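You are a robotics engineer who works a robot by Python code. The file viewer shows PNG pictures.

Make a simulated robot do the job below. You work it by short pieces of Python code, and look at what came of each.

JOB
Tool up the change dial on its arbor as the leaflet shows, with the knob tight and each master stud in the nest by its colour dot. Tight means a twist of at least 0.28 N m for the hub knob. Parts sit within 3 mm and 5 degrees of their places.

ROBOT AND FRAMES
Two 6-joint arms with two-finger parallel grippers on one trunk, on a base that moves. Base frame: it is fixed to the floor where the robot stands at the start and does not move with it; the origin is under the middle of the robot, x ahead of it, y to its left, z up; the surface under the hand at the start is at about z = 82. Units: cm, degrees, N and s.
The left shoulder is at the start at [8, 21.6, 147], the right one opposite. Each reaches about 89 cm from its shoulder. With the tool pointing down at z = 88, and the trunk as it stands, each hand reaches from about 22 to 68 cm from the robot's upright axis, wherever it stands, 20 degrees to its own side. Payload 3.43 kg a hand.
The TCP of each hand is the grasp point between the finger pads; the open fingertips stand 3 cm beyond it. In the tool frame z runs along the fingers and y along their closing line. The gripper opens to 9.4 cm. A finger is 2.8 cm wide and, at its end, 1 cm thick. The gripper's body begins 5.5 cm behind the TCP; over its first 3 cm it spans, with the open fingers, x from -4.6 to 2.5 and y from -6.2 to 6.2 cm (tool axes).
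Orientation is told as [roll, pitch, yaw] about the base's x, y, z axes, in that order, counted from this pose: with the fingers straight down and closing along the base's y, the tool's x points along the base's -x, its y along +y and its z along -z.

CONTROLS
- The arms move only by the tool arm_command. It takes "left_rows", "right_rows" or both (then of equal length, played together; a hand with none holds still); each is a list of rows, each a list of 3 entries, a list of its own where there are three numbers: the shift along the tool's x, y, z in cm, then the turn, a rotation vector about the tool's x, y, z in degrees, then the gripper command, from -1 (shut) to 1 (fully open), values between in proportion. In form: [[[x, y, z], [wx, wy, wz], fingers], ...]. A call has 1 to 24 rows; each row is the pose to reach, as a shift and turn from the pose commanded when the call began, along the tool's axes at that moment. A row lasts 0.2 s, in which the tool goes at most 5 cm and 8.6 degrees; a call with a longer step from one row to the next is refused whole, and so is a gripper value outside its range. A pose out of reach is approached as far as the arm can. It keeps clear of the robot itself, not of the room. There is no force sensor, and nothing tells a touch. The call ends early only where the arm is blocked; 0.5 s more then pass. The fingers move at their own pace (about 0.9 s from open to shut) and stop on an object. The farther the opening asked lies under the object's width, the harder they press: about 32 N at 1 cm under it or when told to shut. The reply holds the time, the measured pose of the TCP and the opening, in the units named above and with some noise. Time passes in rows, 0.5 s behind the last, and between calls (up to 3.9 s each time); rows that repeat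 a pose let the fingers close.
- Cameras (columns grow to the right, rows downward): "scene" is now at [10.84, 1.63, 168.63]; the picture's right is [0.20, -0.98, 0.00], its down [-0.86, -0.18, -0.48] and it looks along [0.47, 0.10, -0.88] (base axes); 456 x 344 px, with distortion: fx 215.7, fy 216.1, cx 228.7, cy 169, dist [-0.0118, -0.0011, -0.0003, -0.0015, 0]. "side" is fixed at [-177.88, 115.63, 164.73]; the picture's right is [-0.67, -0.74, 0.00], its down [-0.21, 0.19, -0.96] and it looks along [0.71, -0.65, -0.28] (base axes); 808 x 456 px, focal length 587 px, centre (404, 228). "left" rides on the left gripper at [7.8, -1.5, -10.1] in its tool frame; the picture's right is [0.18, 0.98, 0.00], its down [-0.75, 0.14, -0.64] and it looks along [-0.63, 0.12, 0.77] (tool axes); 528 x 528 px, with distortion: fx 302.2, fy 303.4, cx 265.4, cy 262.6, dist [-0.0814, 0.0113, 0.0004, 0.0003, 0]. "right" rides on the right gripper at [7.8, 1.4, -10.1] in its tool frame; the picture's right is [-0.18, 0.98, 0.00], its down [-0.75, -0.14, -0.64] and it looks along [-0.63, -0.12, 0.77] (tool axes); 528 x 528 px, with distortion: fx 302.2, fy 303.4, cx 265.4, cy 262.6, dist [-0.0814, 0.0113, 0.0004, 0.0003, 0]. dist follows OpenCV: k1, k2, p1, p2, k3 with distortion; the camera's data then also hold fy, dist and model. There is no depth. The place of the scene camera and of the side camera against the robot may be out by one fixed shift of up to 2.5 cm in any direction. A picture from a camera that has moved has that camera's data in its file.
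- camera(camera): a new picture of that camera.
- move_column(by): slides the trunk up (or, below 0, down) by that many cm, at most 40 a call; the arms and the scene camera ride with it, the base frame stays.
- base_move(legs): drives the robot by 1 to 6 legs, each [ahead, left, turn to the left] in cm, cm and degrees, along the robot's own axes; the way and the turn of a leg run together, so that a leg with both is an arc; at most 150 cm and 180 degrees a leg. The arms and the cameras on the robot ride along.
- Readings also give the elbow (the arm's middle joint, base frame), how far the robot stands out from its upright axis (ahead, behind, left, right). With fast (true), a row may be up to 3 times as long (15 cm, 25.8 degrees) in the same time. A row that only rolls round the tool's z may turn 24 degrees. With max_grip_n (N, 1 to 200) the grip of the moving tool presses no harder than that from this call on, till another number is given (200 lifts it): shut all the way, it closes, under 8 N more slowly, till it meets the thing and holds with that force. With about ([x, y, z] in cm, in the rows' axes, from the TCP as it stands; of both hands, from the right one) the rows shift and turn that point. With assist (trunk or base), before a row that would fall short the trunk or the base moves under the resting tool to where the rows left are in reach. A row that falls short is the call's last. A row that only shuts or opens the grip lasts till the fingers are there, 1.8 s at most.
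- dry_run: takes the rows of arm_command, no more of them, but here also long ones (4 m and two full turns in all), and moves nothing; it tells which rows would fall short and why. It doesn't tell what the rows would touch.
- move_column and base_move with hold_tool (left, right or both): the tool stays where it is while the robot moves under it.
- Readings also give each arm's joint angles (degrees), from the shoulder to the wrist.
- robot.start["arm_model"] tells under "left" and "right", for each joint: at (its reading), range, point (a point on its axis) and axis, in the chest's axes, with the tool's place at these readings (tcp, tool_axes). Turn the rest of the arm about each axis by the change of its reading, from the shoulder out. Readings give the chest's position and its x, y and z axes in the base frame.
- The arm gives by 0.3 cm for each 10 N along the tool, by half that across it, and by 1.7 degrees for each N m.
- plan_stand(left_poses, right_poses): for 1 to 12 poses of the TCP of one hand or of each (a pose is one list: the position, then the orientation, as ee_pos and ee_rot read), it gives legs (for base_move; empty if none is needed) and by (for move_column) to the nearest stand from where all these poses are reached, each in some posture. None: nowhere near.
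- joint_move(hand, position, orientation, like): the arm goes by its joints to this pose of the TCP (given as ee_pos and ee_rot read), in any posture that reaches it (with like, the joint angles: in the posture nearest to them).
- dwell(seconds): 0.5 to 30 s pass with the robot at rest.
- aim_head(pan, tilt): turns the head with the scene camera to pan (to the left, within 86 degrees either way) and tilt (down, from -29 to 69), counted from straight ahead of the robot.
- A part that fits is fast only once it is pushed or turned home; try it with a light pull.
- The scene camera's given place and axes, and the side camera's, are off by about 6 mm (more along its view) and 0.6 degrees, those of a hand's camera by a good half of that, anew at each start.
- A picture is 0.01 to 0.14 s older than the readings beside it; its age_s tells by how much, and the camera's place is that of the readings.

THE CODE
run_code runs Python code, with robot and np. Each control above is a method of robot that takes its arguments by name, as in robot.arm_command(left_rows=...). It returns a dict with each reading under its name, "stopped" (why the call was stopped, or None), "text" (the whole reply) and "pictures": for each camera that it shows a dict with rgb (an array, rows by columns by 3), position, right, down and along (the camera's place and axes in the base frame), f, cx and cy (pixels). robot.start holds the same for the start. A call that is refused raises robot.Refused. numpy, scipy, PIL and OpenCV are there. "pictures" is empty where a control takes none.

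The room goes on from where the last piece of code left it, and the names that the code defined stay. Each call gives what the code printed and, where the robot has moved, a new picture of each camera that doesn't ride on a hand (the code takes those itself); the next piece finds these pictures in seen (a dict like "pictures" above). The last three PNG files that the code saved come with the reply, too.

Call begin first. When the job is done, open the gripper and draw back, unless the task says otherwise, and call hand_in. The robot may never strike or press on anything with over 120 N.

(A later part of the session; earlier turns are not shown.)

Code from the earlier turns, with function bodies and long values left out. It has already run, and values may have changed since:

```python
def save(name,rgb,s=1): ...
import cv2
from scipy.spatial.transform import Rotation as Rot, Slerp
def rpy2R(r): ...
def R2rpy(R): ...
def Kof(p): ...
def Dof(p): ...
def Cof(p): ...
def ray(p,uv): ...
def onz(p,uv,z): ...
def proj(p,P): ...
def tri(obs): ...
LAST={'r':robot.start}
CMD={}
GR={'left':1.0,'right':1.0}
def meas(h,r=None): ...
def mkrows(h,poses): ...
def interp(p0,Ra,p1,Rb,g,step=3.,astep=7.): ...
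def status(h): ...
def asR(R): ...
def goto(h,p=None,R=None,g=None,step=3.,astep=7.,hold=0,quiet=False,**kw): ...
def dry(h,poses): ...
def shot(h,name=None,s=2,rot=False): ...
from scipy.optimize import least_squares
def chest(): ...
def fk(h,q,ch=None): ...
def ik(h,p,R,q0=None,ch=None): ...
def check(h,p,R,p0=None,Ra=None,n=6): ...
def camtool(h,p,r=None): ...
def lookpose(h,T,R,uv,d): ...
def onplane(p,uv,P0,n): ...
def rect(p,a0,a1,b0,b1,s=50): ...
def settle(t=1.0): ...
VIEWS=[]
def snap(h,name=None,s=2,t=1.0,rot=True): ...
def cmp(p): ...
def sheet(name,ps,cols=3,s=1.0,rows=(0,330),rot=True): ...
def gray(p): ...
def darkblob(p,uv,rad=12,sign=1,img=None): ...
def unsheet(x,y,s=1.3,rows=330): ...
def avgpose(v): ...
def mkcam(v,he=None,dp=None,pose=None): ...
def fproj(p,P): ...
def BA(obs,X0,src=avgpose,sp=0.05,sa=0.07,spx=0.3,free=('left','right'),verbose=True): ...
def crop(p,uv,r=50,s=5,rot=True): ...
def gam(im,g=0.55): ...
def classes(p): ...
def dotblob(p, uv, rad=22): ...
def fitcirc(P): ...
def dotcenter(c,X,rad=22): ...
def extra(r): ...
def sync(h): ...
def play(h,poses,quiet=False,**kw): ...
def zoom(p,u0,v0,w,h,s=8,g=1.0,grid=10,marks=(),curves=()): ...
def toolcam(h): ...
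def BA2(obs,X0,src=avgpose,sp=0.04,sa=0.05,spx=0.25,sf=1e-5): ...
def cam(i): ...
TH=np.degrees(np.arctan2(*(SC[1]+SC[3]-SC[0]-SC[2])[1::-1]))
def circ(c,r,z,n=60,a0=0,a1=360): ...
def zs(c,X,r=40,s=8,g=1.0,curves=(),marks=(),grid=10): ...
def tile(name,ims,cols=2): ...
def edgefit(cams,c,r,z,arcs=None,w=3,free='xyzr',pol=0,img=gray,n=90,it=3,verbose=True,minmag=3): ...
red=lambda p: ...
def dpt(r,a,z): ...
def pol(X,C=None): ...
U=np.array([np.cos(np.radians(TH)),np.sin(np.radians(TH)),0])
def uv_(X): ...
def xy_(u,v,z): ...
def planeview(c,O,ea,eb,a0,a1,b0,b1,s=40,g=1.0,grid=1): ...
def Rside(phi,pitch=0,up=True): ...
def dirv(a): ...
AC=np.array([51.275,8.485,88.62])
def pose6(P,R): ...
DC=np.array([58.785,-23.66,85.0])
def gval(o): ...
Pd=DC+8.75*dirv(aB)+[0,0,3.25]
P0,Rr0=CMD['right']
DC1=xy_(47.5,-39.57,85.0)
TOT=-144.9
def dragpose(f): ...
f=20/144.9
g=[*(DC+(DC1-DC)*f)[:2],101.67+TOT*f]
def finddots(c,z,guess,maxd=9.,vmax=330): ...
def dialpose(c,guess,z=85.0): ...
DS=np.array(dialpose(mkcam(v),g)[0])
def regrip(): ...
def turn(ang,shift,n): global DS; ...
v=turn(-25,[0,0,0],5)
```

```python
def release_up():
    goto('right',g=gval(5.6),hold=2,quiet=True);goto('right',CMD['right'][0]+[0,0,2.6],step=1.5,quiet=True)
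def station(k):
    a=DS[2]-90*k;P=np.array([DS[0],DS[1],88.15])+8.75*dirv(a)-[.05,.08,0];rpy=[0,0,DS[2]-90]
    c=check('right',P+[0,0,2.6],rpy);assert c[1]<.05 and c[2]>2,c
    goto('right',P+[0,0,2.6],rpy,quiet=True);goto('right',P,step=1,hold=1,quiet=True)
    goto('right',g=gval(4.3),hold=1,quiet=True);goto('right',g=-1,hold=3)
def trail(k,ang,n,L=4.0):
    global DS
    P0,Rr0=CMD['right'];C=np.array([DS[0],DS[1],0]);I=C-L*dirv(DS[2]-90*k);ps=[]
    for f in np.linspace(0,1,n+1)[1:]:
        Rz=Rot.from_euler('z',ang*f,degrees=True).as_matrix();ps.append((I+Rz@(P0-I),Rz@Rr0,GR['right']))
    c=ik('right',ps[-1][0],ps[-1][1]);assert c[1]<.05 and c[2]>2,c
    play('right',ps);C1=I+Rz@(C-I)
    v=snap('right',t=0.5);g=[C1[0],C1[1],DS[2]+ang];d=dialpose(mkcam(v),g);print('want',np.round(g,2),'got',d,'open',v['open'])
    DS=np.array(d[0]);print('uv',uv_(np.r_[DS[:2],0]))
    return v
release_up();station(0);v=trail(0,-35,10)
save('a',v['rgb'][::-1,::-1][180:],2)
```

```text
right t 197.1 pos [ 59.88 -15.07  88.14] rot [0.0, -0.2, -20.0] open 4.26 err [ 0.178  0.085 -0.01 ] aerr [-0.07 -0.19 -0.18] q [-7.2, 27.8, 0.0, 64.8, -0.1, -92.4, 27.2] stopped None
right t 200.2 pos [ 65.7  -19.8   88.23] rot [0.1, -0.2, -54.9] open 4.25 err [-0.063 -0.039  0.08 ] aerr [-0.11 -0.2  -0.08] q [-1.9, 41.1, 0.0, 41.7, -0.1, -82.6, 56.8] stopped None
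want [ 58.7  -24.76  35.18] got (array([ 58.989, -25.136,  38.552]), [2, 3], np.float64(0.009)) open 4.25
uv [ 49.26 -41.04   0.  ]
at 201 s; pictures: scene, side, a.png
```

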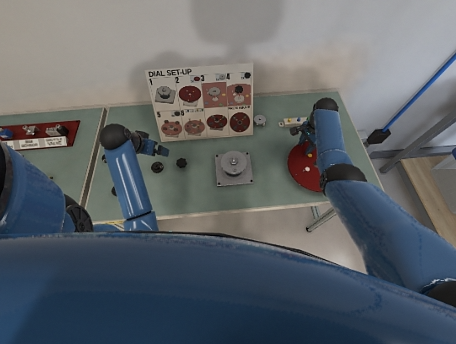

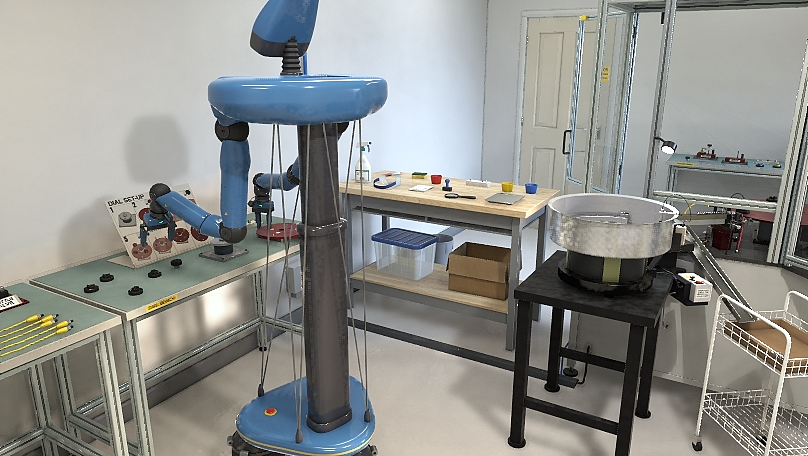

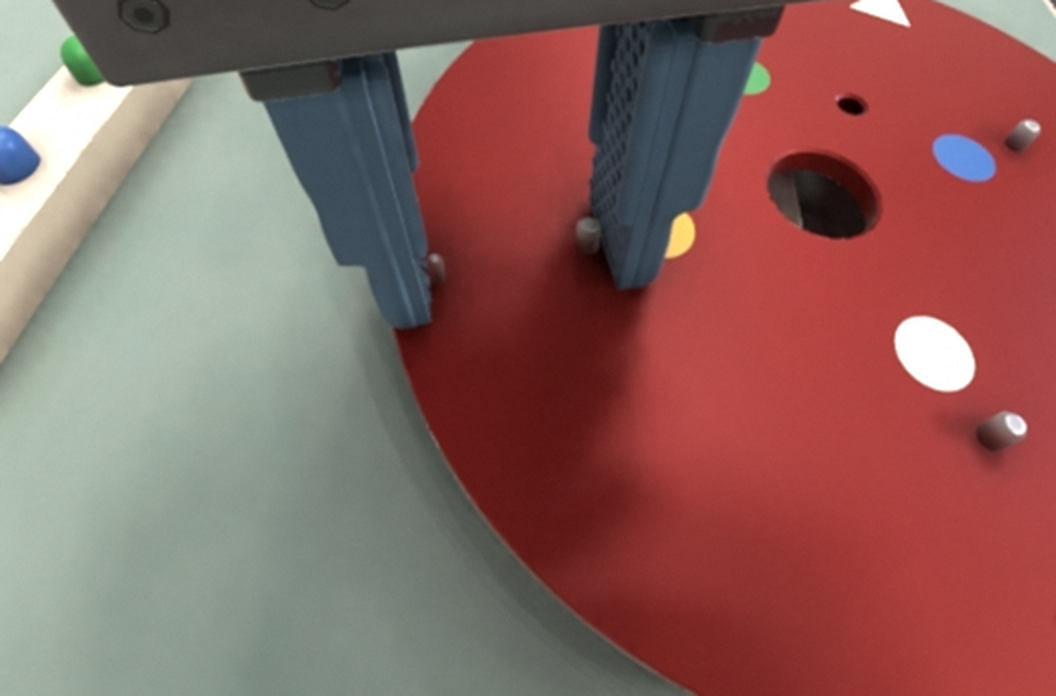

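```python
release_up();station(2);v=trail(2,-43,12,L=4.8)
release_up();station(0);v=trail(0,-43.2-DS[2]-1,12,L=4.8)
save('a',v['rgb'][::-1,::-1][180:],2)
```

```text
right t 208.1 pos [ 52.07 -30.59  88.33] rot [0.2, -0.2, -51.3] open 4.29 err [-0.026  0.079  0.18 ] aerr [-0.03 -0.28  0.15] q [11.7, 15.0, 0.0, 84.5, 0.1, -99.4, 39.7] stopped None
right t 211.1 pos [ 49.21 -21.07  88.15] rot [0.1, -0.2, -94.9] open 4.27 err [0.068 0.048 0.   ] aerr [-0.21 -0.08 -0.45] q [-0.7, 9.0, 0.0, 92.6, -0.2, -101.5, 95.6] stopped None
want [ 57.96 -21.77  -4.45] got (array([ 57.967, -21.238,  -0.487]), [1, 3], np.float64(0.02)) open 4.25
uv [ 49.41 -37.02   0.  ]
right t 218.7 pos [ 66.68 -21.31  88.3 ] rot [0.1, 0.2, -90.5] open 4.28 err [0.014 0.083 0.15 ] aerr [ 0.2  -0.1  -0.01] q [-0.1, 44.0, 0.0, 37.0, 0.2, -80.8, 90.5] stopped None
right t 221.5 pos [ 62.74 -30.49  88.29] rot [-0.1, 0.3, -134.4] open 4.25 err [-0.05   0.177  0.14 ] aerr [ 0.28 -0.14 -0.2 ] q [9.4, 35.0, 0.0, 53.3, 0.4, -88.2, 124.8] stopped None
want [ 56.61 -24.54 -44.2 ] got (None, {3: (array([ 59.268, -21.122,  85.04 ]), np.float64(0.9048678962380098), np.float64(0.005097658141976091))}) open 4.24
Traceback (most recent call last):
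  File "code39", line 3, in <module>
    release_up();station(0);v=trail(0,-43.2-DS[2]-1,12,L=4.8)
                              ~~~~~^^^^^^^^^^^^^^^^^^^^^^^^^^
  File "code38", line 17, in trail
    DS=np.array(d[0]);print('uv',uv_(np.r_[DS[:2],0]))
                                           ~~^^^^
IndexError: too many indices for array: array is 0-dimensional, but 1 were indexed
at 222 s; pictures: scene, side
```

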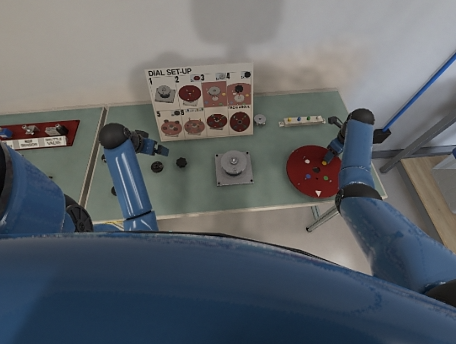

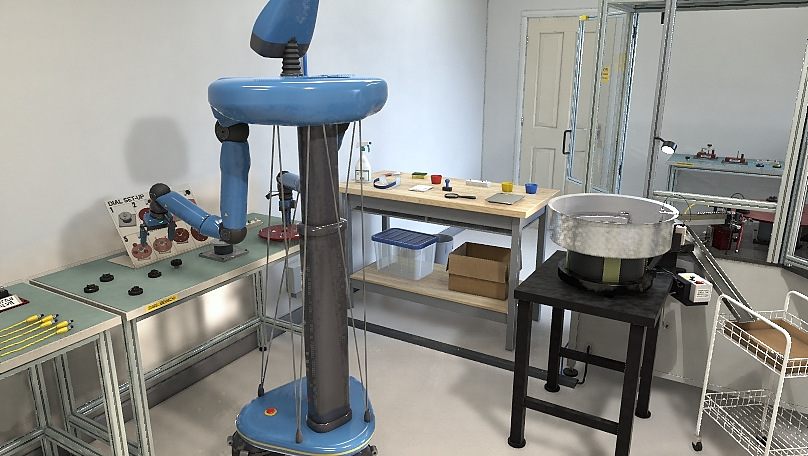

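```python
release_up()
P=lookpose('right',[56.3,-24.8,85],[0,-8,0],(265,130),21);print(P,check('right',P,[0,-8,0]))
goto('right',CMD['right'][0]+[0,0,2],quiet=True)
goto('right',P,[0,-8,0],g=1,quiet=True);v=snap('right');cmp(v)
d=dialpose(mkcam(v),[56.3,-24.8,-42]);print(d);DS=np.array(d[0]);print(uv_(np.r_[DS[:2],0]),'arrow',DS[2]-135+360)
save('a',v['rgb'][::-1,::-1][180:],2)
```

```text
[ 56.857 -25.113  95.223] (array([   4.3,   18.8,    0. ,   91.7,    0.6, -102.6,   -4.2]), 0, 12.4)
50 cam [0.14 0.24 0.15] [ 0.15 -0.08 -0.35] ee [-0.04  0.09  0.07] [ 0.1  -0.2  -0.19] fk [-0.05 -0.03  0.22] [ 0.11 -0.22 -0.29] chest [ -0.01  -0.05 141.01]
(array([ 56.213, -24.876, -40.039]), [0, 1, 2, 3], np.float64(0.016))
[ 46.68 -40.     0.  ] arrow 184.96114068340114
at 230 s; pictures: scene, side, a.png
```

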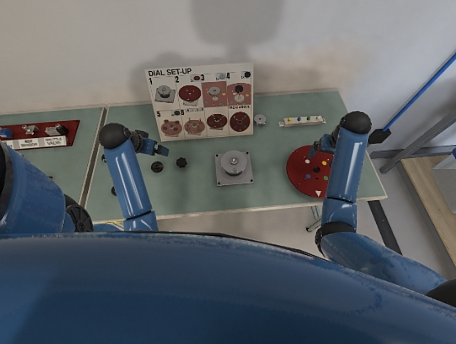

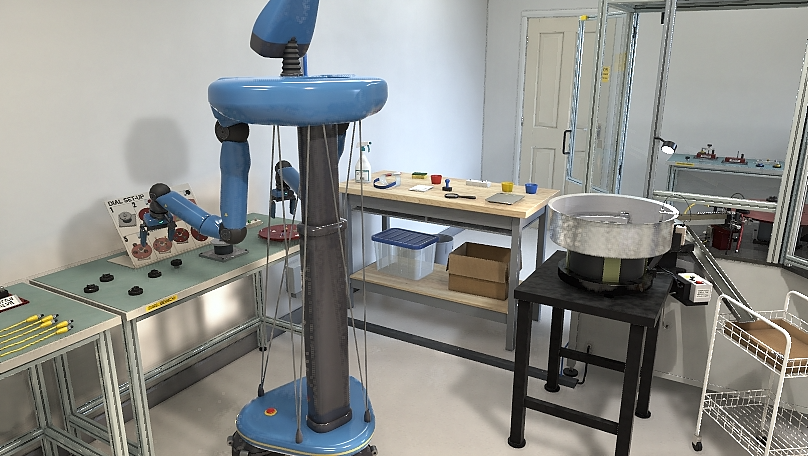

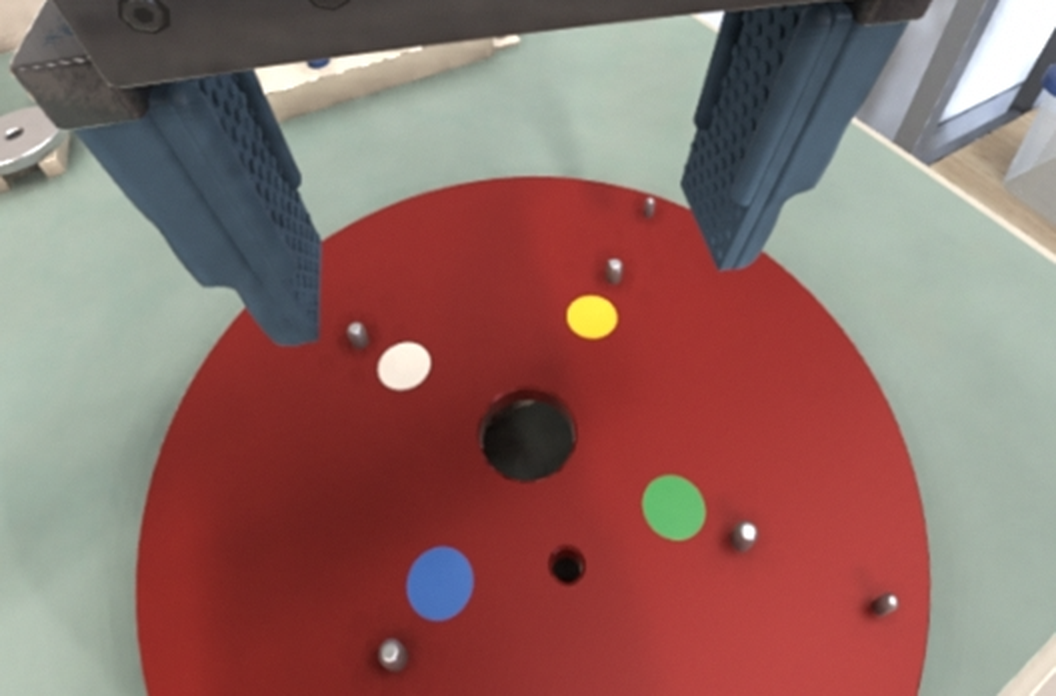

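```python
r=robot.base_move(legs=[[-10,0,0]]);LAST['r']=r;print(extra(r),r['stopped'],r['robot x, y, heading']);settle(1.5)
for h in('left','right'): sync(h);status(h)
print(chest())
P=lookpose('right',[56.3,-24.8,85],[0,-12,0],(265,140),24);print(P,check('right',P,[0,-12,0]))
goto('right',P,[0,-12,0],quiet=True);v=snap('right');cmp(v)
d=dialpose(mkcam(v),DS);print(DS,d)
```

```text
[] None [-10.42, 0.04, -0.3]
left t 233.3 pos [34.64 37.97 97.91] rot [0.2, -25.0, -0.2] open 9.42 err [-0.057 -0.071  0.036] aerr [0.03 0.03 0.01] q [30.1, -1.0, 0.0, 119.5, 12.3, -96.3, -26.5] stopped None
right t 233.3 pos [ 46.61 -25.02  95.28] rot [0.1, -8.2, -0.2] open 9.37 err [ 0.009 -0.026  0.032] aerr [-0.    0.    0.05] q [4.4, 18.6, 0.0, 92.3, 0.7, -102.7, -3.9] stopped None
(array([-10.21,   0.13, 140.8 ]), array([[ 1.   ,  0.   ,  0.001],
       [ 0.   ,  1.   ,  0.   ],
       [-0.001,  0.   ,  1.   ]]))
[ 54.154 -24.839  97.554] (array([  3.7,  29.3,   0. ,  79.2,   0.8, -96.6,  -3.5]), 0, 13.1)
51 cam [-0.02  0.07  0.06] [0.02 0.3  0.17] ee [-0.04  0.01  0.07] [-0.1   0.2   0.18] fk [-0.23  0.04 -0.11] [0.02 0.28 0.18] chest [-10.25   0.13 140.8 ]
[ 56.213 -24.876 -40.039] (array([ 56.174, -24.829, -40.024]), [0, 1, 2, 3], np.float64(0.007))
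at 236 s; pictures: scene, side
```

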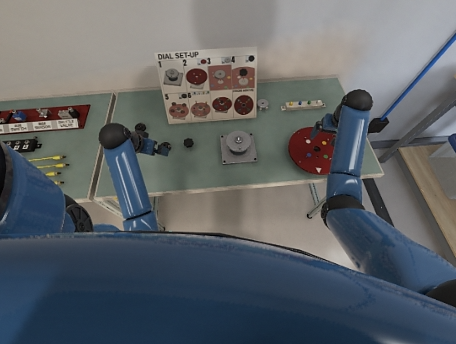

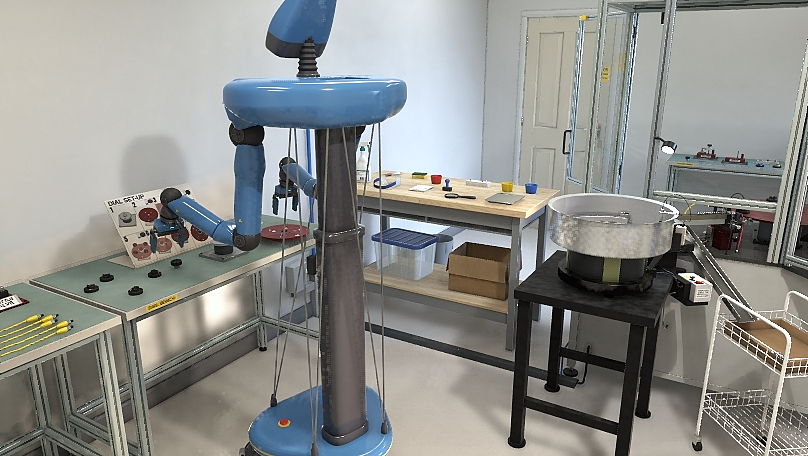

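```python
DS=(DS+d[0])/2;DCn=np.array([DS[0],DS[1],84.55])
Rg=Rside(TH)
qf=np.array([20,0,0,60,-50,50,130.])
for nm,P,R in[('pre',DCn-17*U,Rg),('grip',DCn-9*U,Rg),('lift',DCn-9*U+[0,0,9],Rg),('mid',(DCn+AC)/2*[1,1,0]-9*dirv(22.6)+[0,0,93.5],Rside(22.6)),('over',AC-9*dirv(28.5)+[0,0,5],Rside(28.5)),('down',AC-9*dirv(28.5)+[0,0,.5],Rside(28.5)),('out',AC-17*dirv(28.5)+[0,0,.5],Rside(28.5))]:
    s=ik('right',P,R,qf);qf=s[0];print(nm,P,s)
PA=xy_(27,-40,101);sA=ik('right',PA,rpy2R([0,-50,10]));print(PA,sA,check('right',PA,[0,-50,10]))
PB=xy_(27,-40,95);sB=ik('right',PB,Rg,[20,0,0,60,-50,50,130.]);print(sB)
for f in np.linspace(0,1,9):
    q=sA[0]+(sB[0]-sA[0])*f;p,R=fk('right',q);print(uv_(p+R[:,2]*3),uv_(p+R@[9,1.4,-11]))
```

```text
pre [ 39.912 -29.743  84.55 ] (array([ 32.2,  -3.3,   0. ,  61.5, -65.3,  56. , 140.6]), 0.0, 31.4)
grip [ 47.574 -27.441  84.55 ] (array([ 21.5,   7.2,   0. ,  49. , -54.7,  49.3, 132.6]), 0.0, 39.4)
lift [ 47.574 -27.441  93.55 ] (array([ 21.5,  -2. ,   0. ,  78.7, -73.7,  40.1, 159. ]), 0.0, 13.0)
mid [ 45.425 -11.642  93.5  ] (array([ -3.8,  -7.7,   0. ,  84.4, -55.9,  22.9, 143.7]), 0.0, 28.3)
over [43.366  4.191 93.62 ] (array([-29.9,  -3. ,   0. ,  79.9,   5.9,  13.2,  84.2]), 0.0, 63.0)
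down [43.366  4.191 89.12 ] (array([-29.9,   0.3,   0. ,  67.4,   3.5,  22.4,  86.7]), 0.0, 65.4)
out [36.335  0.373 89.12 ] (array([-30.3, -12.3,   0. ,  79.9,   4.7,  22.4,  85.6]), 0.0, 53.7)
[ 37.366 -30.542 101.   ] (array([ 26. , -11.5,   0. , 125.6,  28.2, -72.4, -34.3]), 0.0, 21.4) (array([ 26. , -11.5,   0. , 125.6,  28.2, -72.4, -34.3]), 0, 20.0)
(array([ 36.9, -14.4,   0. ,  93.2, -81.9,  54.4, 166.2]), 0.0, 5.8)
[ 29.26 -40.23  99.04] [ 13.03 -36.92 101.15]
[ 28.01 -48.32  98.29] [ 14.9  -38.01  99.19]
[ 25.98 -54.51  99.33] [ 17.29 -40.32  97.91]
[ 24.47 -58.12 101.57] [ 19.43 -42.68  97.68]
[ 24.34 -58.9  103.91] [ 21.02 -43.55  98.22]
[ 25.72 -57.01 105.09] [ 21.84 -42.09  98.66]
[ 27.94 -52.84 104.1 ] [ 21.37 -38.62  98.31]
[ 29.81 -46.97 100.58] [ 19.26 -34.44  97.31]
[ 29.97 -40.    94.98] [ 15.98 -31.    96.39]
at 236 s; pictures: none, as the robot has not moved
```

```python
goto('right',PA,[0,-50,10],g=gval(1.8))
PB=xy_(27,-40,93);sB=ik('right',PB,Rg,[20,0,0,60,-50,50,130.]);print(sB)
r=robot.joint_move(hand='right',position=[float(x) for x in PB],orientation=[float(x) for x in R2rpy(Rg)],like=[float(x) for x in sB[0]]);LAST['r']=r;print(extra(r));CMD['right']=(PB,Rg);settle();status('right')
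dry('right',[(xy_(27,-40,84.7),Rg),(DCn-9*U,Rg),(DCn-9*U+[0,0,8.7],Rg),(AC-9*dirv(28.5)+[0,0,4.7],Rside(28.5)),(AC-9*dirv(28.5)+[0,0,.4],Rside(28.5)),(AC-17*dirv(28.5)+[0,0,.4],Rside(28.5))])
```

```text
right t 237.9 pos [ 37.19 -30.63 101.  ] rot [0.0, -49.8, 10.2] open 1.75 err [-0.176 -0.088  0.   ] aerr [-0.04  0.2   0.2 ] q [26.2, -11.6, 0.0, 125.6, 28.4, -72.5, -34.6] stopped None
(array([ 36.9, -13.3,   0. ,  88.5, -79.3,  55. , 161.8]), 0.0, 10.2)
[]
right t 244.3 pos [ 37.23 -30.63  92.9 ] rot [90.0, -0.2, -73.2] open 1.75 err [-0.136 -0.088 -0.1  ] aerr [-0.19 -0.06  0.08] q [36.7, -13.4, 0.0, 88.4, -79.3, 54.9, 161.5] stopped None
every row is in reach
at 244 s; pictures: scene, side
```

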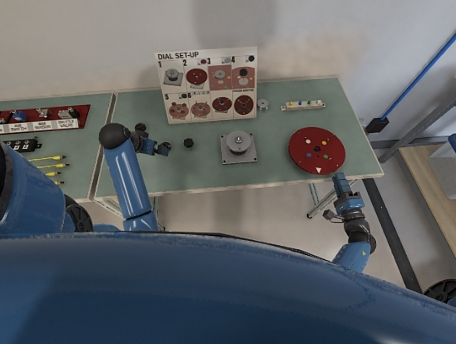

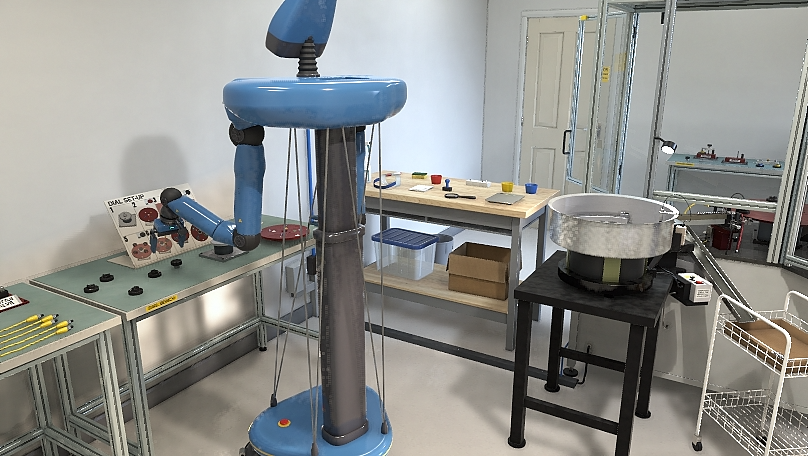

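```python
goto('right',xy_(27,-40,84.75),quiet=True)
Pg=DCn-8.9*U;Pg[2]=84.7
goto('right',Pg-6.6*U,step=1.5)
v=snap('right');cmp(v);c=mkcam(v)
im=zoom(c,180,60,200,240,4.5,0.8,20,curves=[proj(c,circ(DCn,11.95,85.0,120)),proj(c,circ(DCn,11.95,84.07,120)),proj(c,np.array([xy_(33.75,vv,82) for vv in np.arange(-50,-30,.5)]))])
save('a',np.rot90(im))
```

```text
right t 246.3 pos [ 41.35 -29.26  84.68] rot [89.9, -0.1, -73.3] open 1.75 err [ 0.001  0.051 -0.02 ] aerr [-0.12  0.07 -0.02] q [29.7, -1.8, 0.0, 60.2, -63.5, 54.1, 139.5] stopped None
52 cam [ 0.04 -0.09  0.21] [-0.1   0.06  0.09] ee [-0.05  0.03 -0.04] [-0.22  0.04 -0.02] fk [-0.03  0.09  0.14] [-0.21 -0.04  0.1 ] chest [-10.31   0.12 140.95]
at 247 s; pictures: scene, side, a.png
```

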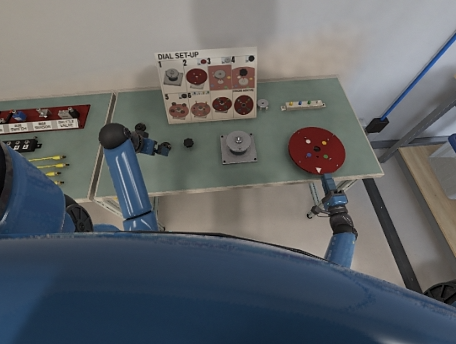

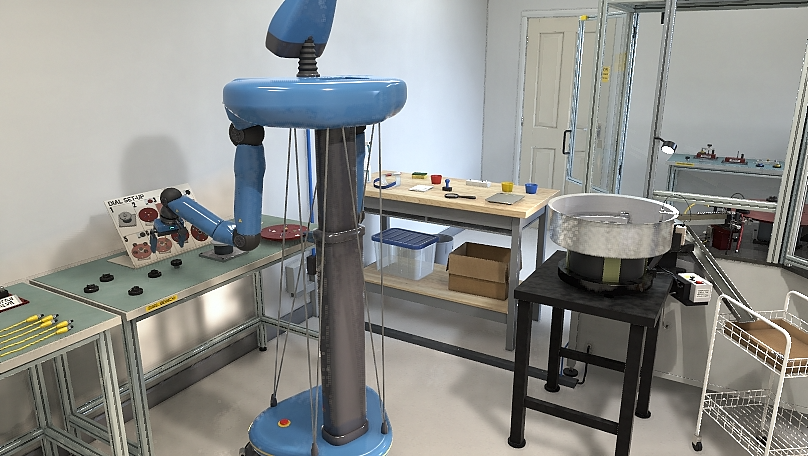

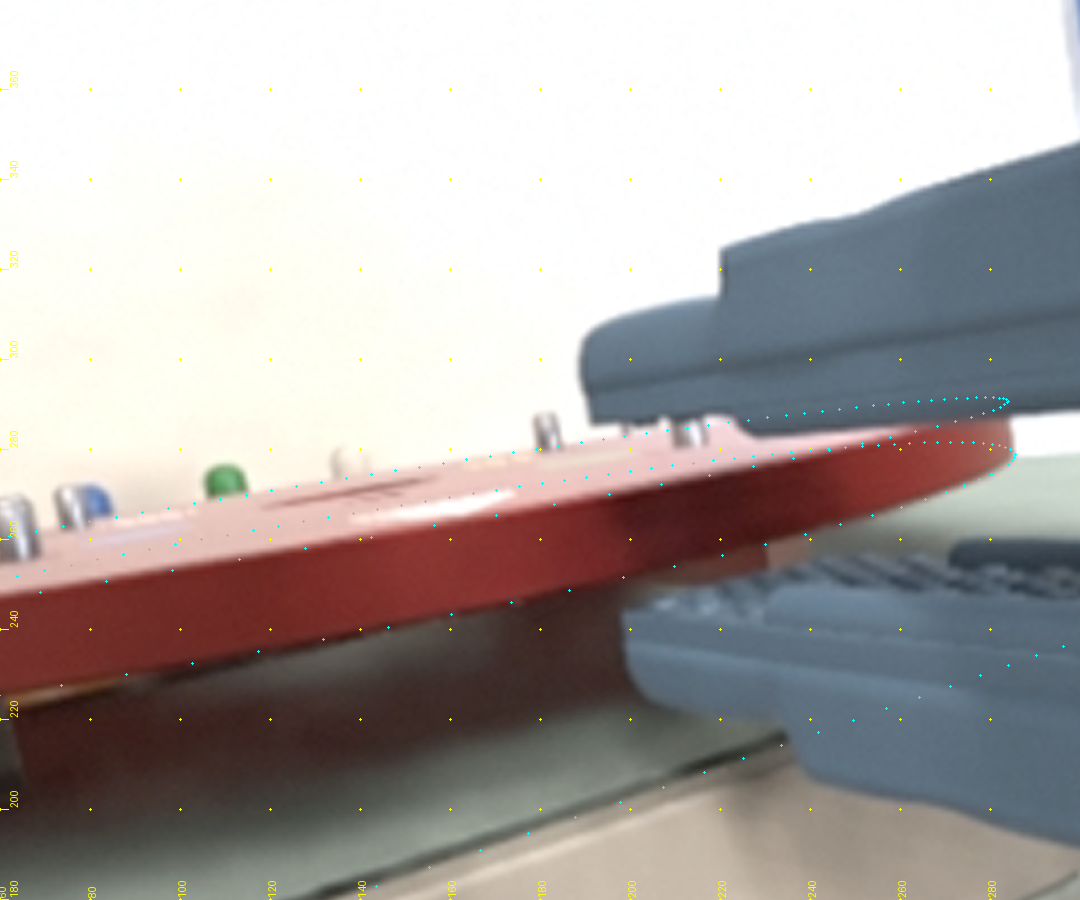

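```python
Pg[2]=84.58
goto('right',Pg-6.6*U,quiet=True)
goto('right',Pg-3*U,step=0.7);goto('right',Pg,step=0.7)
v=snap('right');cmp(v);i0=np.rot90(zoom(v,180,20,200,340,3.2,0.8,0))
Pg[2]=84.5
goto('right',Pg,g=gval(1.1),hold=1);goto('right',g=-1,hold=4)
v=snap('right');cmp(v);VG=v;print(v['open'])
goto('right',Pg+[0,0,1.5],step=0.25)
v=snap('right');cmp(v);print(v['open']);i1=np.rot90(zoom(v,180,20,200,340,3.2,0.8,0))
tile('a',[i0,i1],1)
```

```text
right t 249.2 pos [ 44.85 -28.31  84.6 ] rot [90.0, -0.2, -73.3] open 1.75 err [ 0.053 -0.034  0.02 ] aerr [-0.19 -0.06 -0.02] q [24.8, 3.0, 0.0, 54.3, -58.7, 51.0, 135.8] stopped None
right t 250.6 pos [ 47.73 -27.4   84.54] rot [90.0, -0.2, -73.3] open 1.75 err [ 0.06   0.013 -0.04 ] aerr [-0.19 -0.06 -0.02] q [21.3, 7.4, 0.0, 48.6, -54.4, 49.3, 132.2] stopped None
53 cam [ 0.08  0.09 -0.02] [-0.16  0.07  0.11] ee [ 0.02 -0.01 -0.04] [-0.22  0.04 -0.02] fk [-0.1   0.07  0.01] [-0.21  0.07  0.03] chest [-10.31   0.12 140.95]
right t 252.6 pos [ 47.63 -27.45  84.55] rot [90.0, -0.1, -73.3] open 1.45 err [-0.04  -0.037  0.05 ] aerr [-0.1  -0.03 -0.02] q [21.2, 7.4, 0.0, 48.4, -54.1, 49.3, 132.0] stopped None
right t 254.2 pos [ 47.64 -27.44  84.55] rot [90.0, -0.1, -73.3] open 1.44 err [-0.03  -0.027  0.05 ] aerr [-0.1  -0.03 -0.02] q [21.2, 7.5, 0.0, 48.2, -54.1, 49.3, 132.0] stopped None
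54 cam [0.04 0.01 0.02] [0.07 0.07 0.02] ee [-0.03 -0.03  0.05] [-0.1  -0.03 -0.02] fk [-0.    0.12  0.08] [ 0.    0.   -0.03] chest [-10.29   0.16 140.95]
1.44
right t 256.8 pos [ 47.72 -27.46  85.62] rot [88.0, -0.1, -73.4] open 1.5 err [ 0.05  -0.047 -0.38 ] aerr [-0.67  1.89 -0.12] q [21.3, 4.4, 0.0, 56.5, -59.9, 45.1, 139.1] stopped None
55 cam [ 0.25  0.01 -0.26] [-0.53  1.93  0.01] ee [ 0.08 -0.05 -0.36] [-0.55  1.82 -0.02] fk [ 0.12 -0.13 -0.24] [-0.52  1.69 -0.09] chest [ -9.99  -0.07 140.96]
1.51
at 258 s; pictures: scene, side, a.png
```

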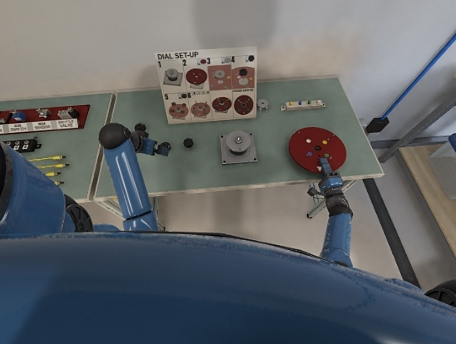

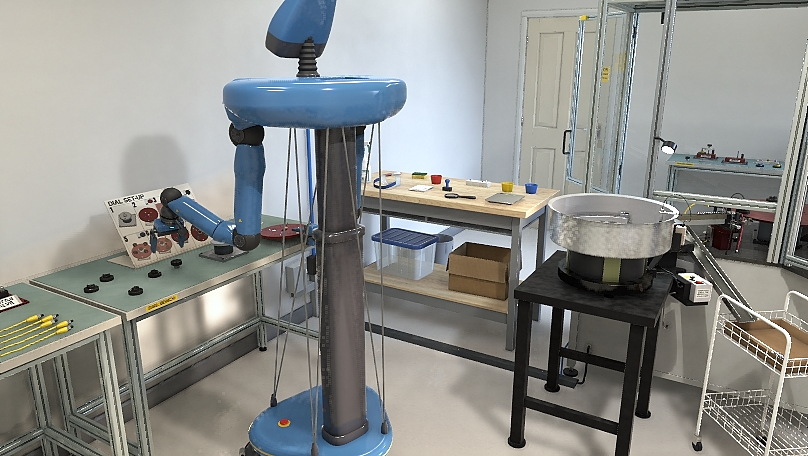

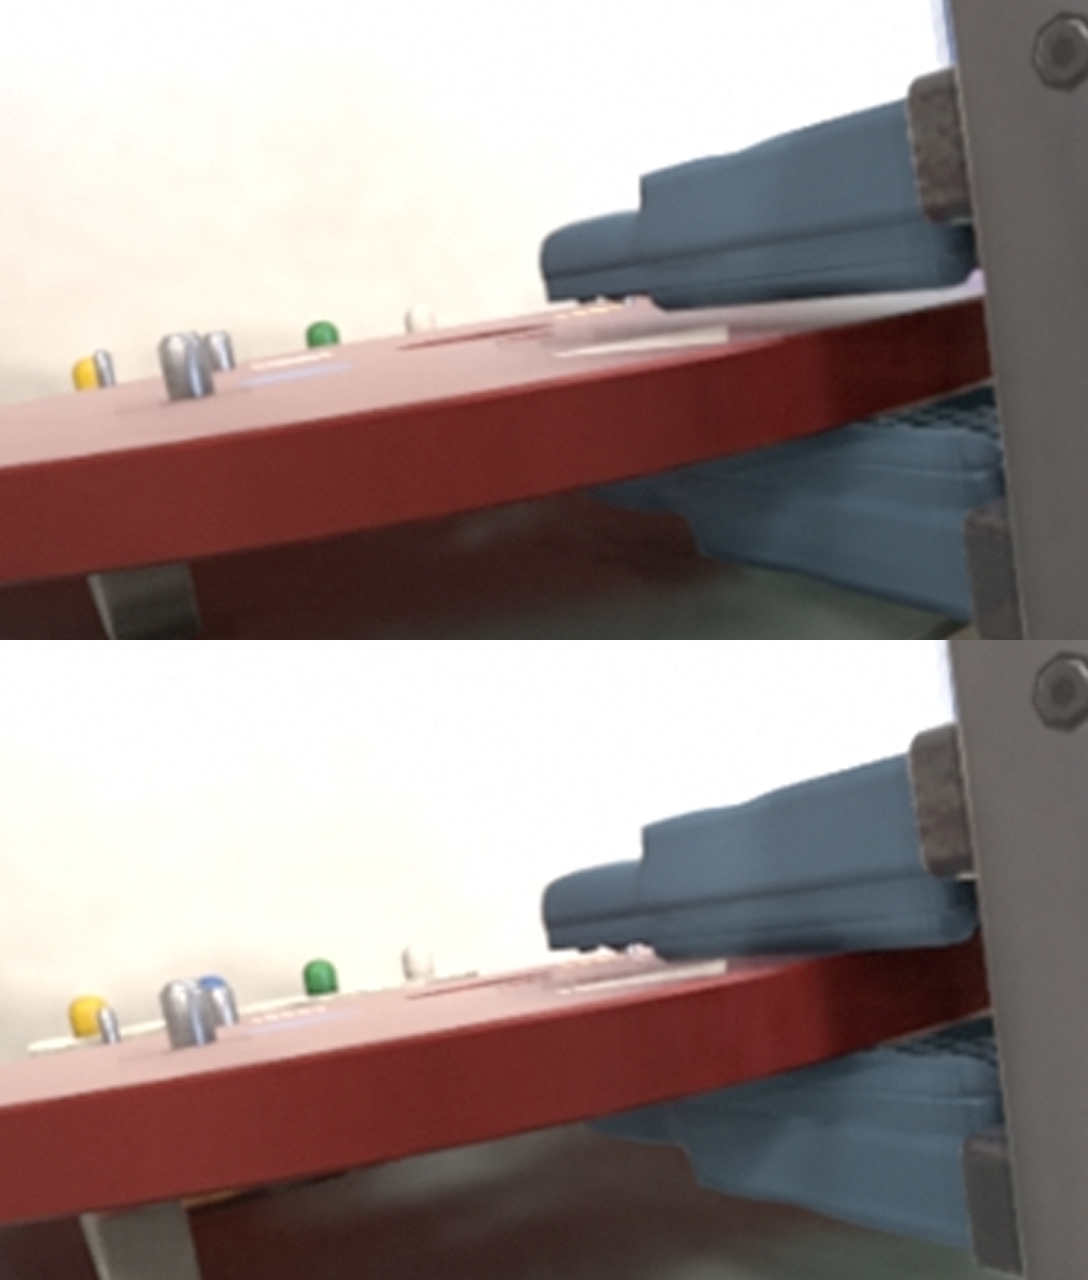

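```python
goto('right',Pg+[0,0,1.7],Rside(TH,3.0),step=0.25,astep=0.6)
v=snap('right');cmp(v);print(v['open']);i0=np.rot90(zoom(v,150,0,200,340,3.2,0.6,0))
v=snap('right',t=3);cmp(v);print(v['open']);i1=np.rot90(zoom(v,150,0,200,340,3.2,0.6,0))
tile('a',[i0,i1],1)
```

```text
right t 259.3 pos [ 47.73 -27.46  85.9 ] rot [92.5, 0.1, -73.4] open 1.67 err [ 0.06  -0.047 -0.3  ] aerr [-0.05  0.51 -0.12] q [21.2, 6.3, 0.0, 51.2, -53.1, 50.0, 132.6] stopped None
56 cam [ 0.19  0.1  -0.33] [ 0.02 -0.01 -0.08] ee [ 0.13 -0.15 -0.31] [ 0.1   0.03 -0.22] fk [ 0.16 -0.05 -0.29] [ 0.01 -0.08 -0.11] chest [ -9.99  -0.07 140.96]
1.68
57 cam [ 0.19  0.1  -0.34] [ 0.02 -0.   -0.09] ee [ 0.13 -0.15 -0.31] [ 0.1   0.03 -0.22] fk [ 0.16 -0.05 -0.29] [ 0.01 -0.08 -0.11] chest [ -9.99  -0.07 140.96]
1.68
at 263 s; pictures: scene, side, a.png
```

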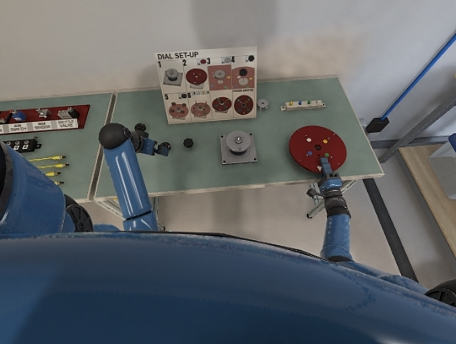

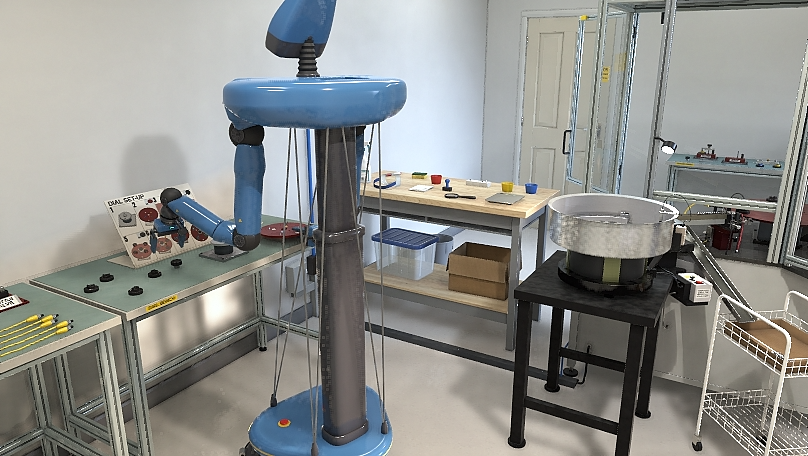

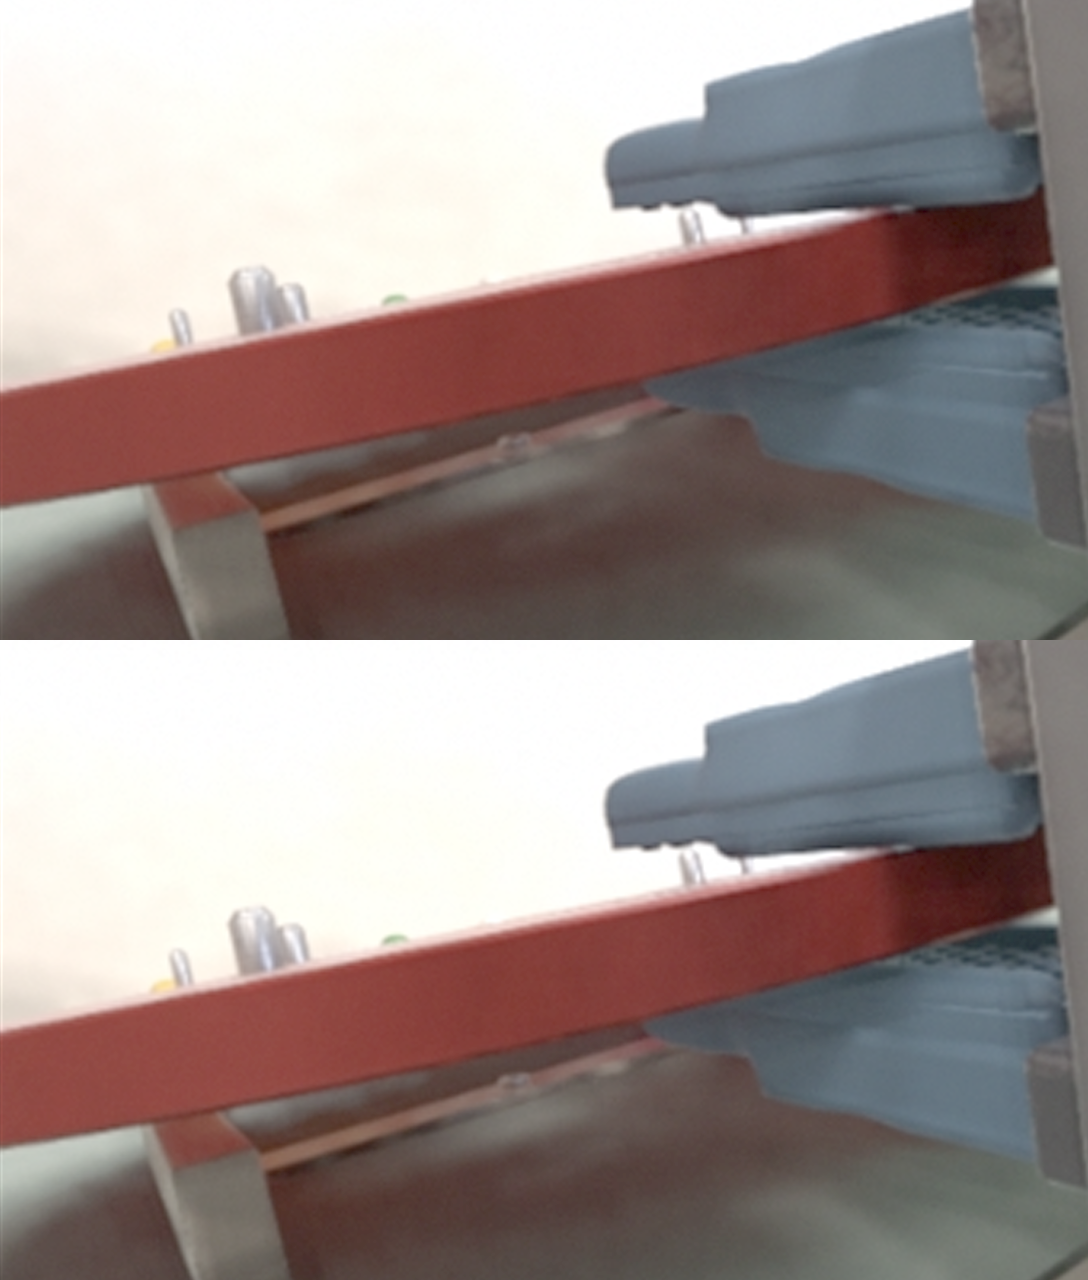

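```python
goto('right',Pg+[0,0,2.2],Rside(TH,5.0),step=0.25,astep=0.6)
v=snap('right');cmp(v);print(v['open']);i0=np.rot90(zoom(v,150,0,200,340,3.2,0.6,0))
rpy=[0,-22,-55];P=lookpose('left',[54,-21,86],rpy,(265,140),36);print(P,check('left',[42,25,102],[0,-30,-20]),check('left',P,rpy,[42,25,102],[0,-30,-20]))
dry('left',[([42,25,102],[0,-30,-20]),(P,rpy)])
save('a',i0)
```

```text
right t 265.1 pos [ 47.7  -27.41  86.69] rot [95.2, -0.3, -73.3] open 1.7 err [ 0.03   0.003 -0.01 ] aerr [-0.23 -0.28 -0.02] q [21.0, 6.6, 0.0, 50.2, -50.3, 52.4, 130.1] stopped None
58 cam [0.1  0.07 0.05] [-0.13 -0.06  0.07] ee [ 0.08  0.04 -0.21] [-0.19 -0.06 -0.02] fk [ 0.04 -0.02 -0.02] [-0.12 -0.05 -0.1 ] chest [ -9.98  -0.07 140.96]
1.7
[ 46.7   -11.553 107.224] (array([ 11.5,   4.8,   0. , 119.1,  15.3, -97.3, -26. ]), 0, 17.7) (array([ -31.1,   33.1,    0. ,   88.9,    8.9, -101.5,  -20.6]), 0, 11.7)
every row is in reach
at 266 s; pictures: scene, side, a.png
```

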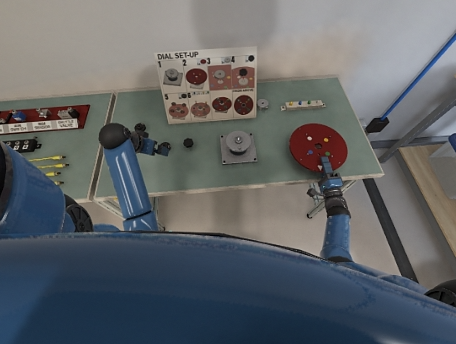

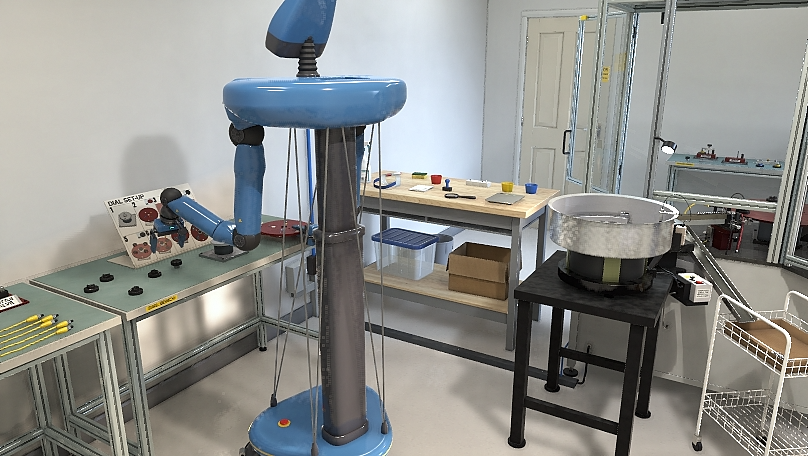

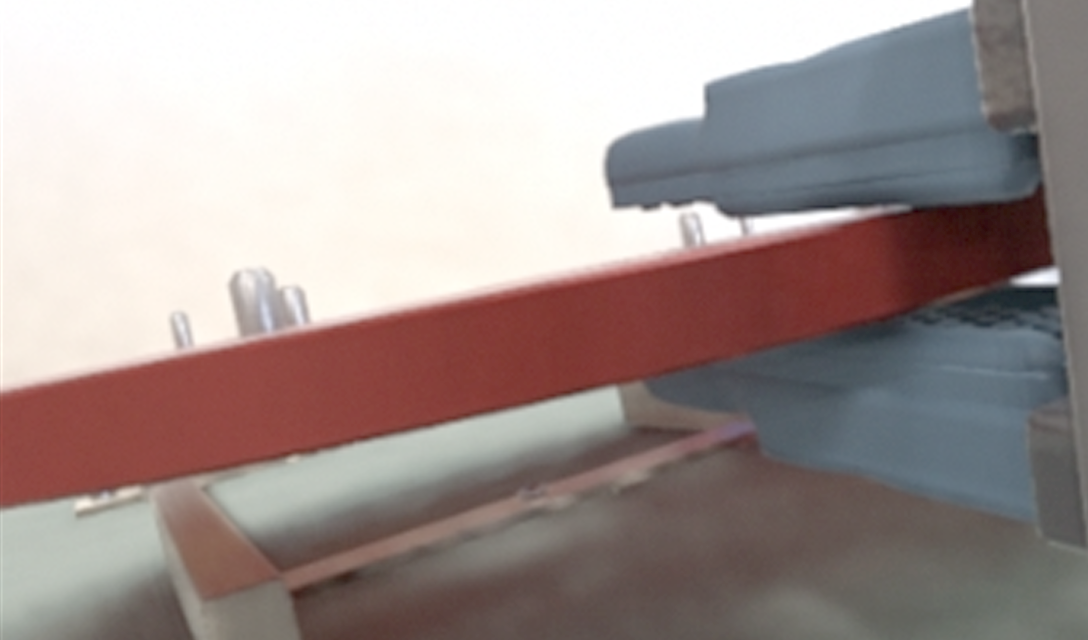

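```python
goto('left',[42,25,102],[0,-30,-20],quiet=True);goto('left',P,rpy,quiet=True)
def Tdial(x):  # x: cx,cy,cz(top),tiltx,tilty,yaw(yellow)
    return np.array(x[:3]),Rot.from_rotvec(np.radians([x[3],x[4],0])).as_matrix()@Rot.from_euler('z',x[5],degrees=True).as_matrix()
def xdial(p,R):
    n=R[:,2];ax=np.cross([0,0,1],n);a=np.arcsin(np.linalg.norm(ax));rv=ax/(np.linalg.norm(ax)+1e-12)*a
    Rz=Rot.from_rotvec(-rv).as_matrix()@R
    return np.r_[p,np.degrees(rv[:2]),np.degrees(np.arctan2(Rz[1,0],Rz[0,0]))]
def edges(cm,g,P,Pn,ce,w,pol,minmag):
    uv=fproj(cm,P);tg=fproj(cm,Pn)-uv;nr=np.c_[tg[:,1],-tg[:,0]];nr/=np.linalg.norm(nr,axis=1,keepdims=True)
    nr*=np.sign(((uv-fproj(cm,ce)[0])*nr).sum(1))[:,None]
    s=np.arange(-w-.5,w+.51,.25);pts=uv[:,None]+s[None,:,None]*nr[:,None]
    pr=cv2.remap(g,pts[...,0].astype(np.float32),pts[...,1].astype(np.float32),cv2.INTER_CUBIC)
    gr=pr[:,4:]-pr[:,:-4];gr=np.abs(gr) if pol==0 else gr*pol;k=gr.argmax(1);mag=gr.max(1)
    ok=(k>0)&(k<gr.shape[1]-1)&(mag>minmag)&(uv>4).all(1)&(uv<523).all(1)
    kk=np.clip(k,1,gr.shape[1]-2);ii=np.arange(len(k));y0,y1,y2=gr[ii,kk-1],gr[ii,kk],gr[ii,kk+1]
    off=s[kk+2]+.25*np.clip(.5*(y0-y2)/(y0-2*y1+y2-1e-9),-1,1)
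    return ok,uv+off[:,None]*nr,nr
def fingermask(v):
    # pixels covered by own gripper (model boxes)
    tc=mkcam(v,pose=(np.zeros(3),np.eye(3)));m=np.zeros((528,528),np.uint8);o=v['open']/2
    def box(x,y,z):
        P=np.array([[a,b,c] for a in x for b in y for c in z]);uv=fproj(tc,P);cv2.fillConvexPoly(m,cv2.convexHull(uv.astype(np.int32)),1)
    for s in(-1,1):
        box((-1.45,1.45),(s*o,s*(o+1.15)),(0,3.05));box((-1.5,1.5),(s*(o-.3),s*(o+1.6)),(-4.4,.4));box((-1.6,1.6),(s*o,s*(o+1.7)),(-5.5,-4.3))
    uv=fproj(tc,np.array([[2.4,y,-5.45] for y in np.linspace(-5,5,11)]))
    cv2.fillPoly(m,[np.vstack([uv,[527,uv[-1,1]],[527,527],[0,527],[0,uv[0,1]]]).astype(np.int32)],1)
    return cv2.dilate(m,np.ones((7,7),np.uint8))
def fitdial(cs,x0,ws=(9,5,3,2,2),free=range(6),verbose=True,skip=()):
    x=np.array(x0,float);free=list(free)
    feats=[((4.888*dirv(-90*k)+[0,0,.02]),0.905,24,'G',-1,10,None) for k in range(4) if k not in skip]+[(np.array([0,0,-.06]),11.945,160,'red',-1,8,'far'),(np.array([0,0,-.95]),11.93,160,'red',-1,8,'near')]
    ims=[dict(G=np.asarray(c['rgb'])[...,1].astype(np.float32),red=red(c).astype(np.float32),m=fingermask(c)) for c in cs]
    for w in ws:
        p,R=Tdial(x);data=[]
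        for c,im in zip(cs,ims):
            cl=R.T@(c['position']-p)
            for j,(ce,r,n,ch,pl_,mm,side) in enumerate(feats):
                L=circ(ce,r,ce[2],n);Ln=circ(ce,r,ce[2],n,.1,360.1)
                if side:
                    facing=((cl-L)[:,:2]*L[:,:2]).sum(1)/r/np.linalg.norm(cl-L,axis=1)
                    sel=facing<-.03 if side=='far' else facing>.03
                    L,Ln=L[sel],Ln[sel]
                    if not len(L): continue
                front=((L@R.T+p-c['position'])@c['along'])>3;L,Ln=L[front],Ln[front]
                if not len(L): continue
                ok,e,nr=edges(c,im[ch],L@R.T+p,Ln@R.T+p,R@ce+p,w if side else min(w,7),pl_,mm)
                ei=np.clip(e.round().astype(int),0,527);ok&=im['m'][ei[:,1],ei[:,0]]==0
                if ok.sum(): data.append((c,L[ok],e[ok],nr[ok],j))
        def f(y):
            xx=x.copy();xx[free]=y;p,R=Tdial(xx)
            return np.concatenate([((fproj(c,L@R.T+p)-e)*nr).sum(1) for c,L,e,nr,j in data])
        s=least_squares(f,x[free],loss='cauchy',f_scale=0.3 if w<4 else 1.5);x[free]=s.x
    if verbose: print('dial',x,'n',[len(d[1]) for d in data],'med',np.median(np.abs(s.fun)).round(2))
    return x
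def drawdial(c,x,s=2.4,more=()):
    p,R=Tdial(x);cv=[circ([0,0],11.945,0,120),circ([0,0],1.55,0,30),circ(4*dirv(-135),.45,0,12)]+[circ(4.888*dirv(-90*k),.9,0,16) for k in range(4)]
    return zoom(c,0,0,528,340,s,0.85,0,curves=[proj(c,k@R.T+p) for k in cv]+[proj(c,k) for k in more])[::-1,::-1]
print(fitdial([cam(i) for i in (15,17,19)],[*DC,0,0,101.67]))
v=snap('left');c=mkcam(v)
XD=fitdial([c],[DS[0],DS[1],87.1,0,0,DS[2]])
save('a',drawdial(c,XD))
```

```text
dial [ 58.786 -23.649  85.023  -0.067  -0.023 101.692] n [24, 24, 24, 24, 114, 5, 24, 24, 24, 24, 106, 24, 24, 24, 24, 108] med 0.19
[ 58.786 -23.649  85.023  -0.067  -0.023 101.692]
dial [ 56.235 -24.843  87.088   0.083  -0.73  -40.186] n [24, 24, 24, 24, 83, 52] med 0.23
at 273 s; pictures: scene, side, a.png
```

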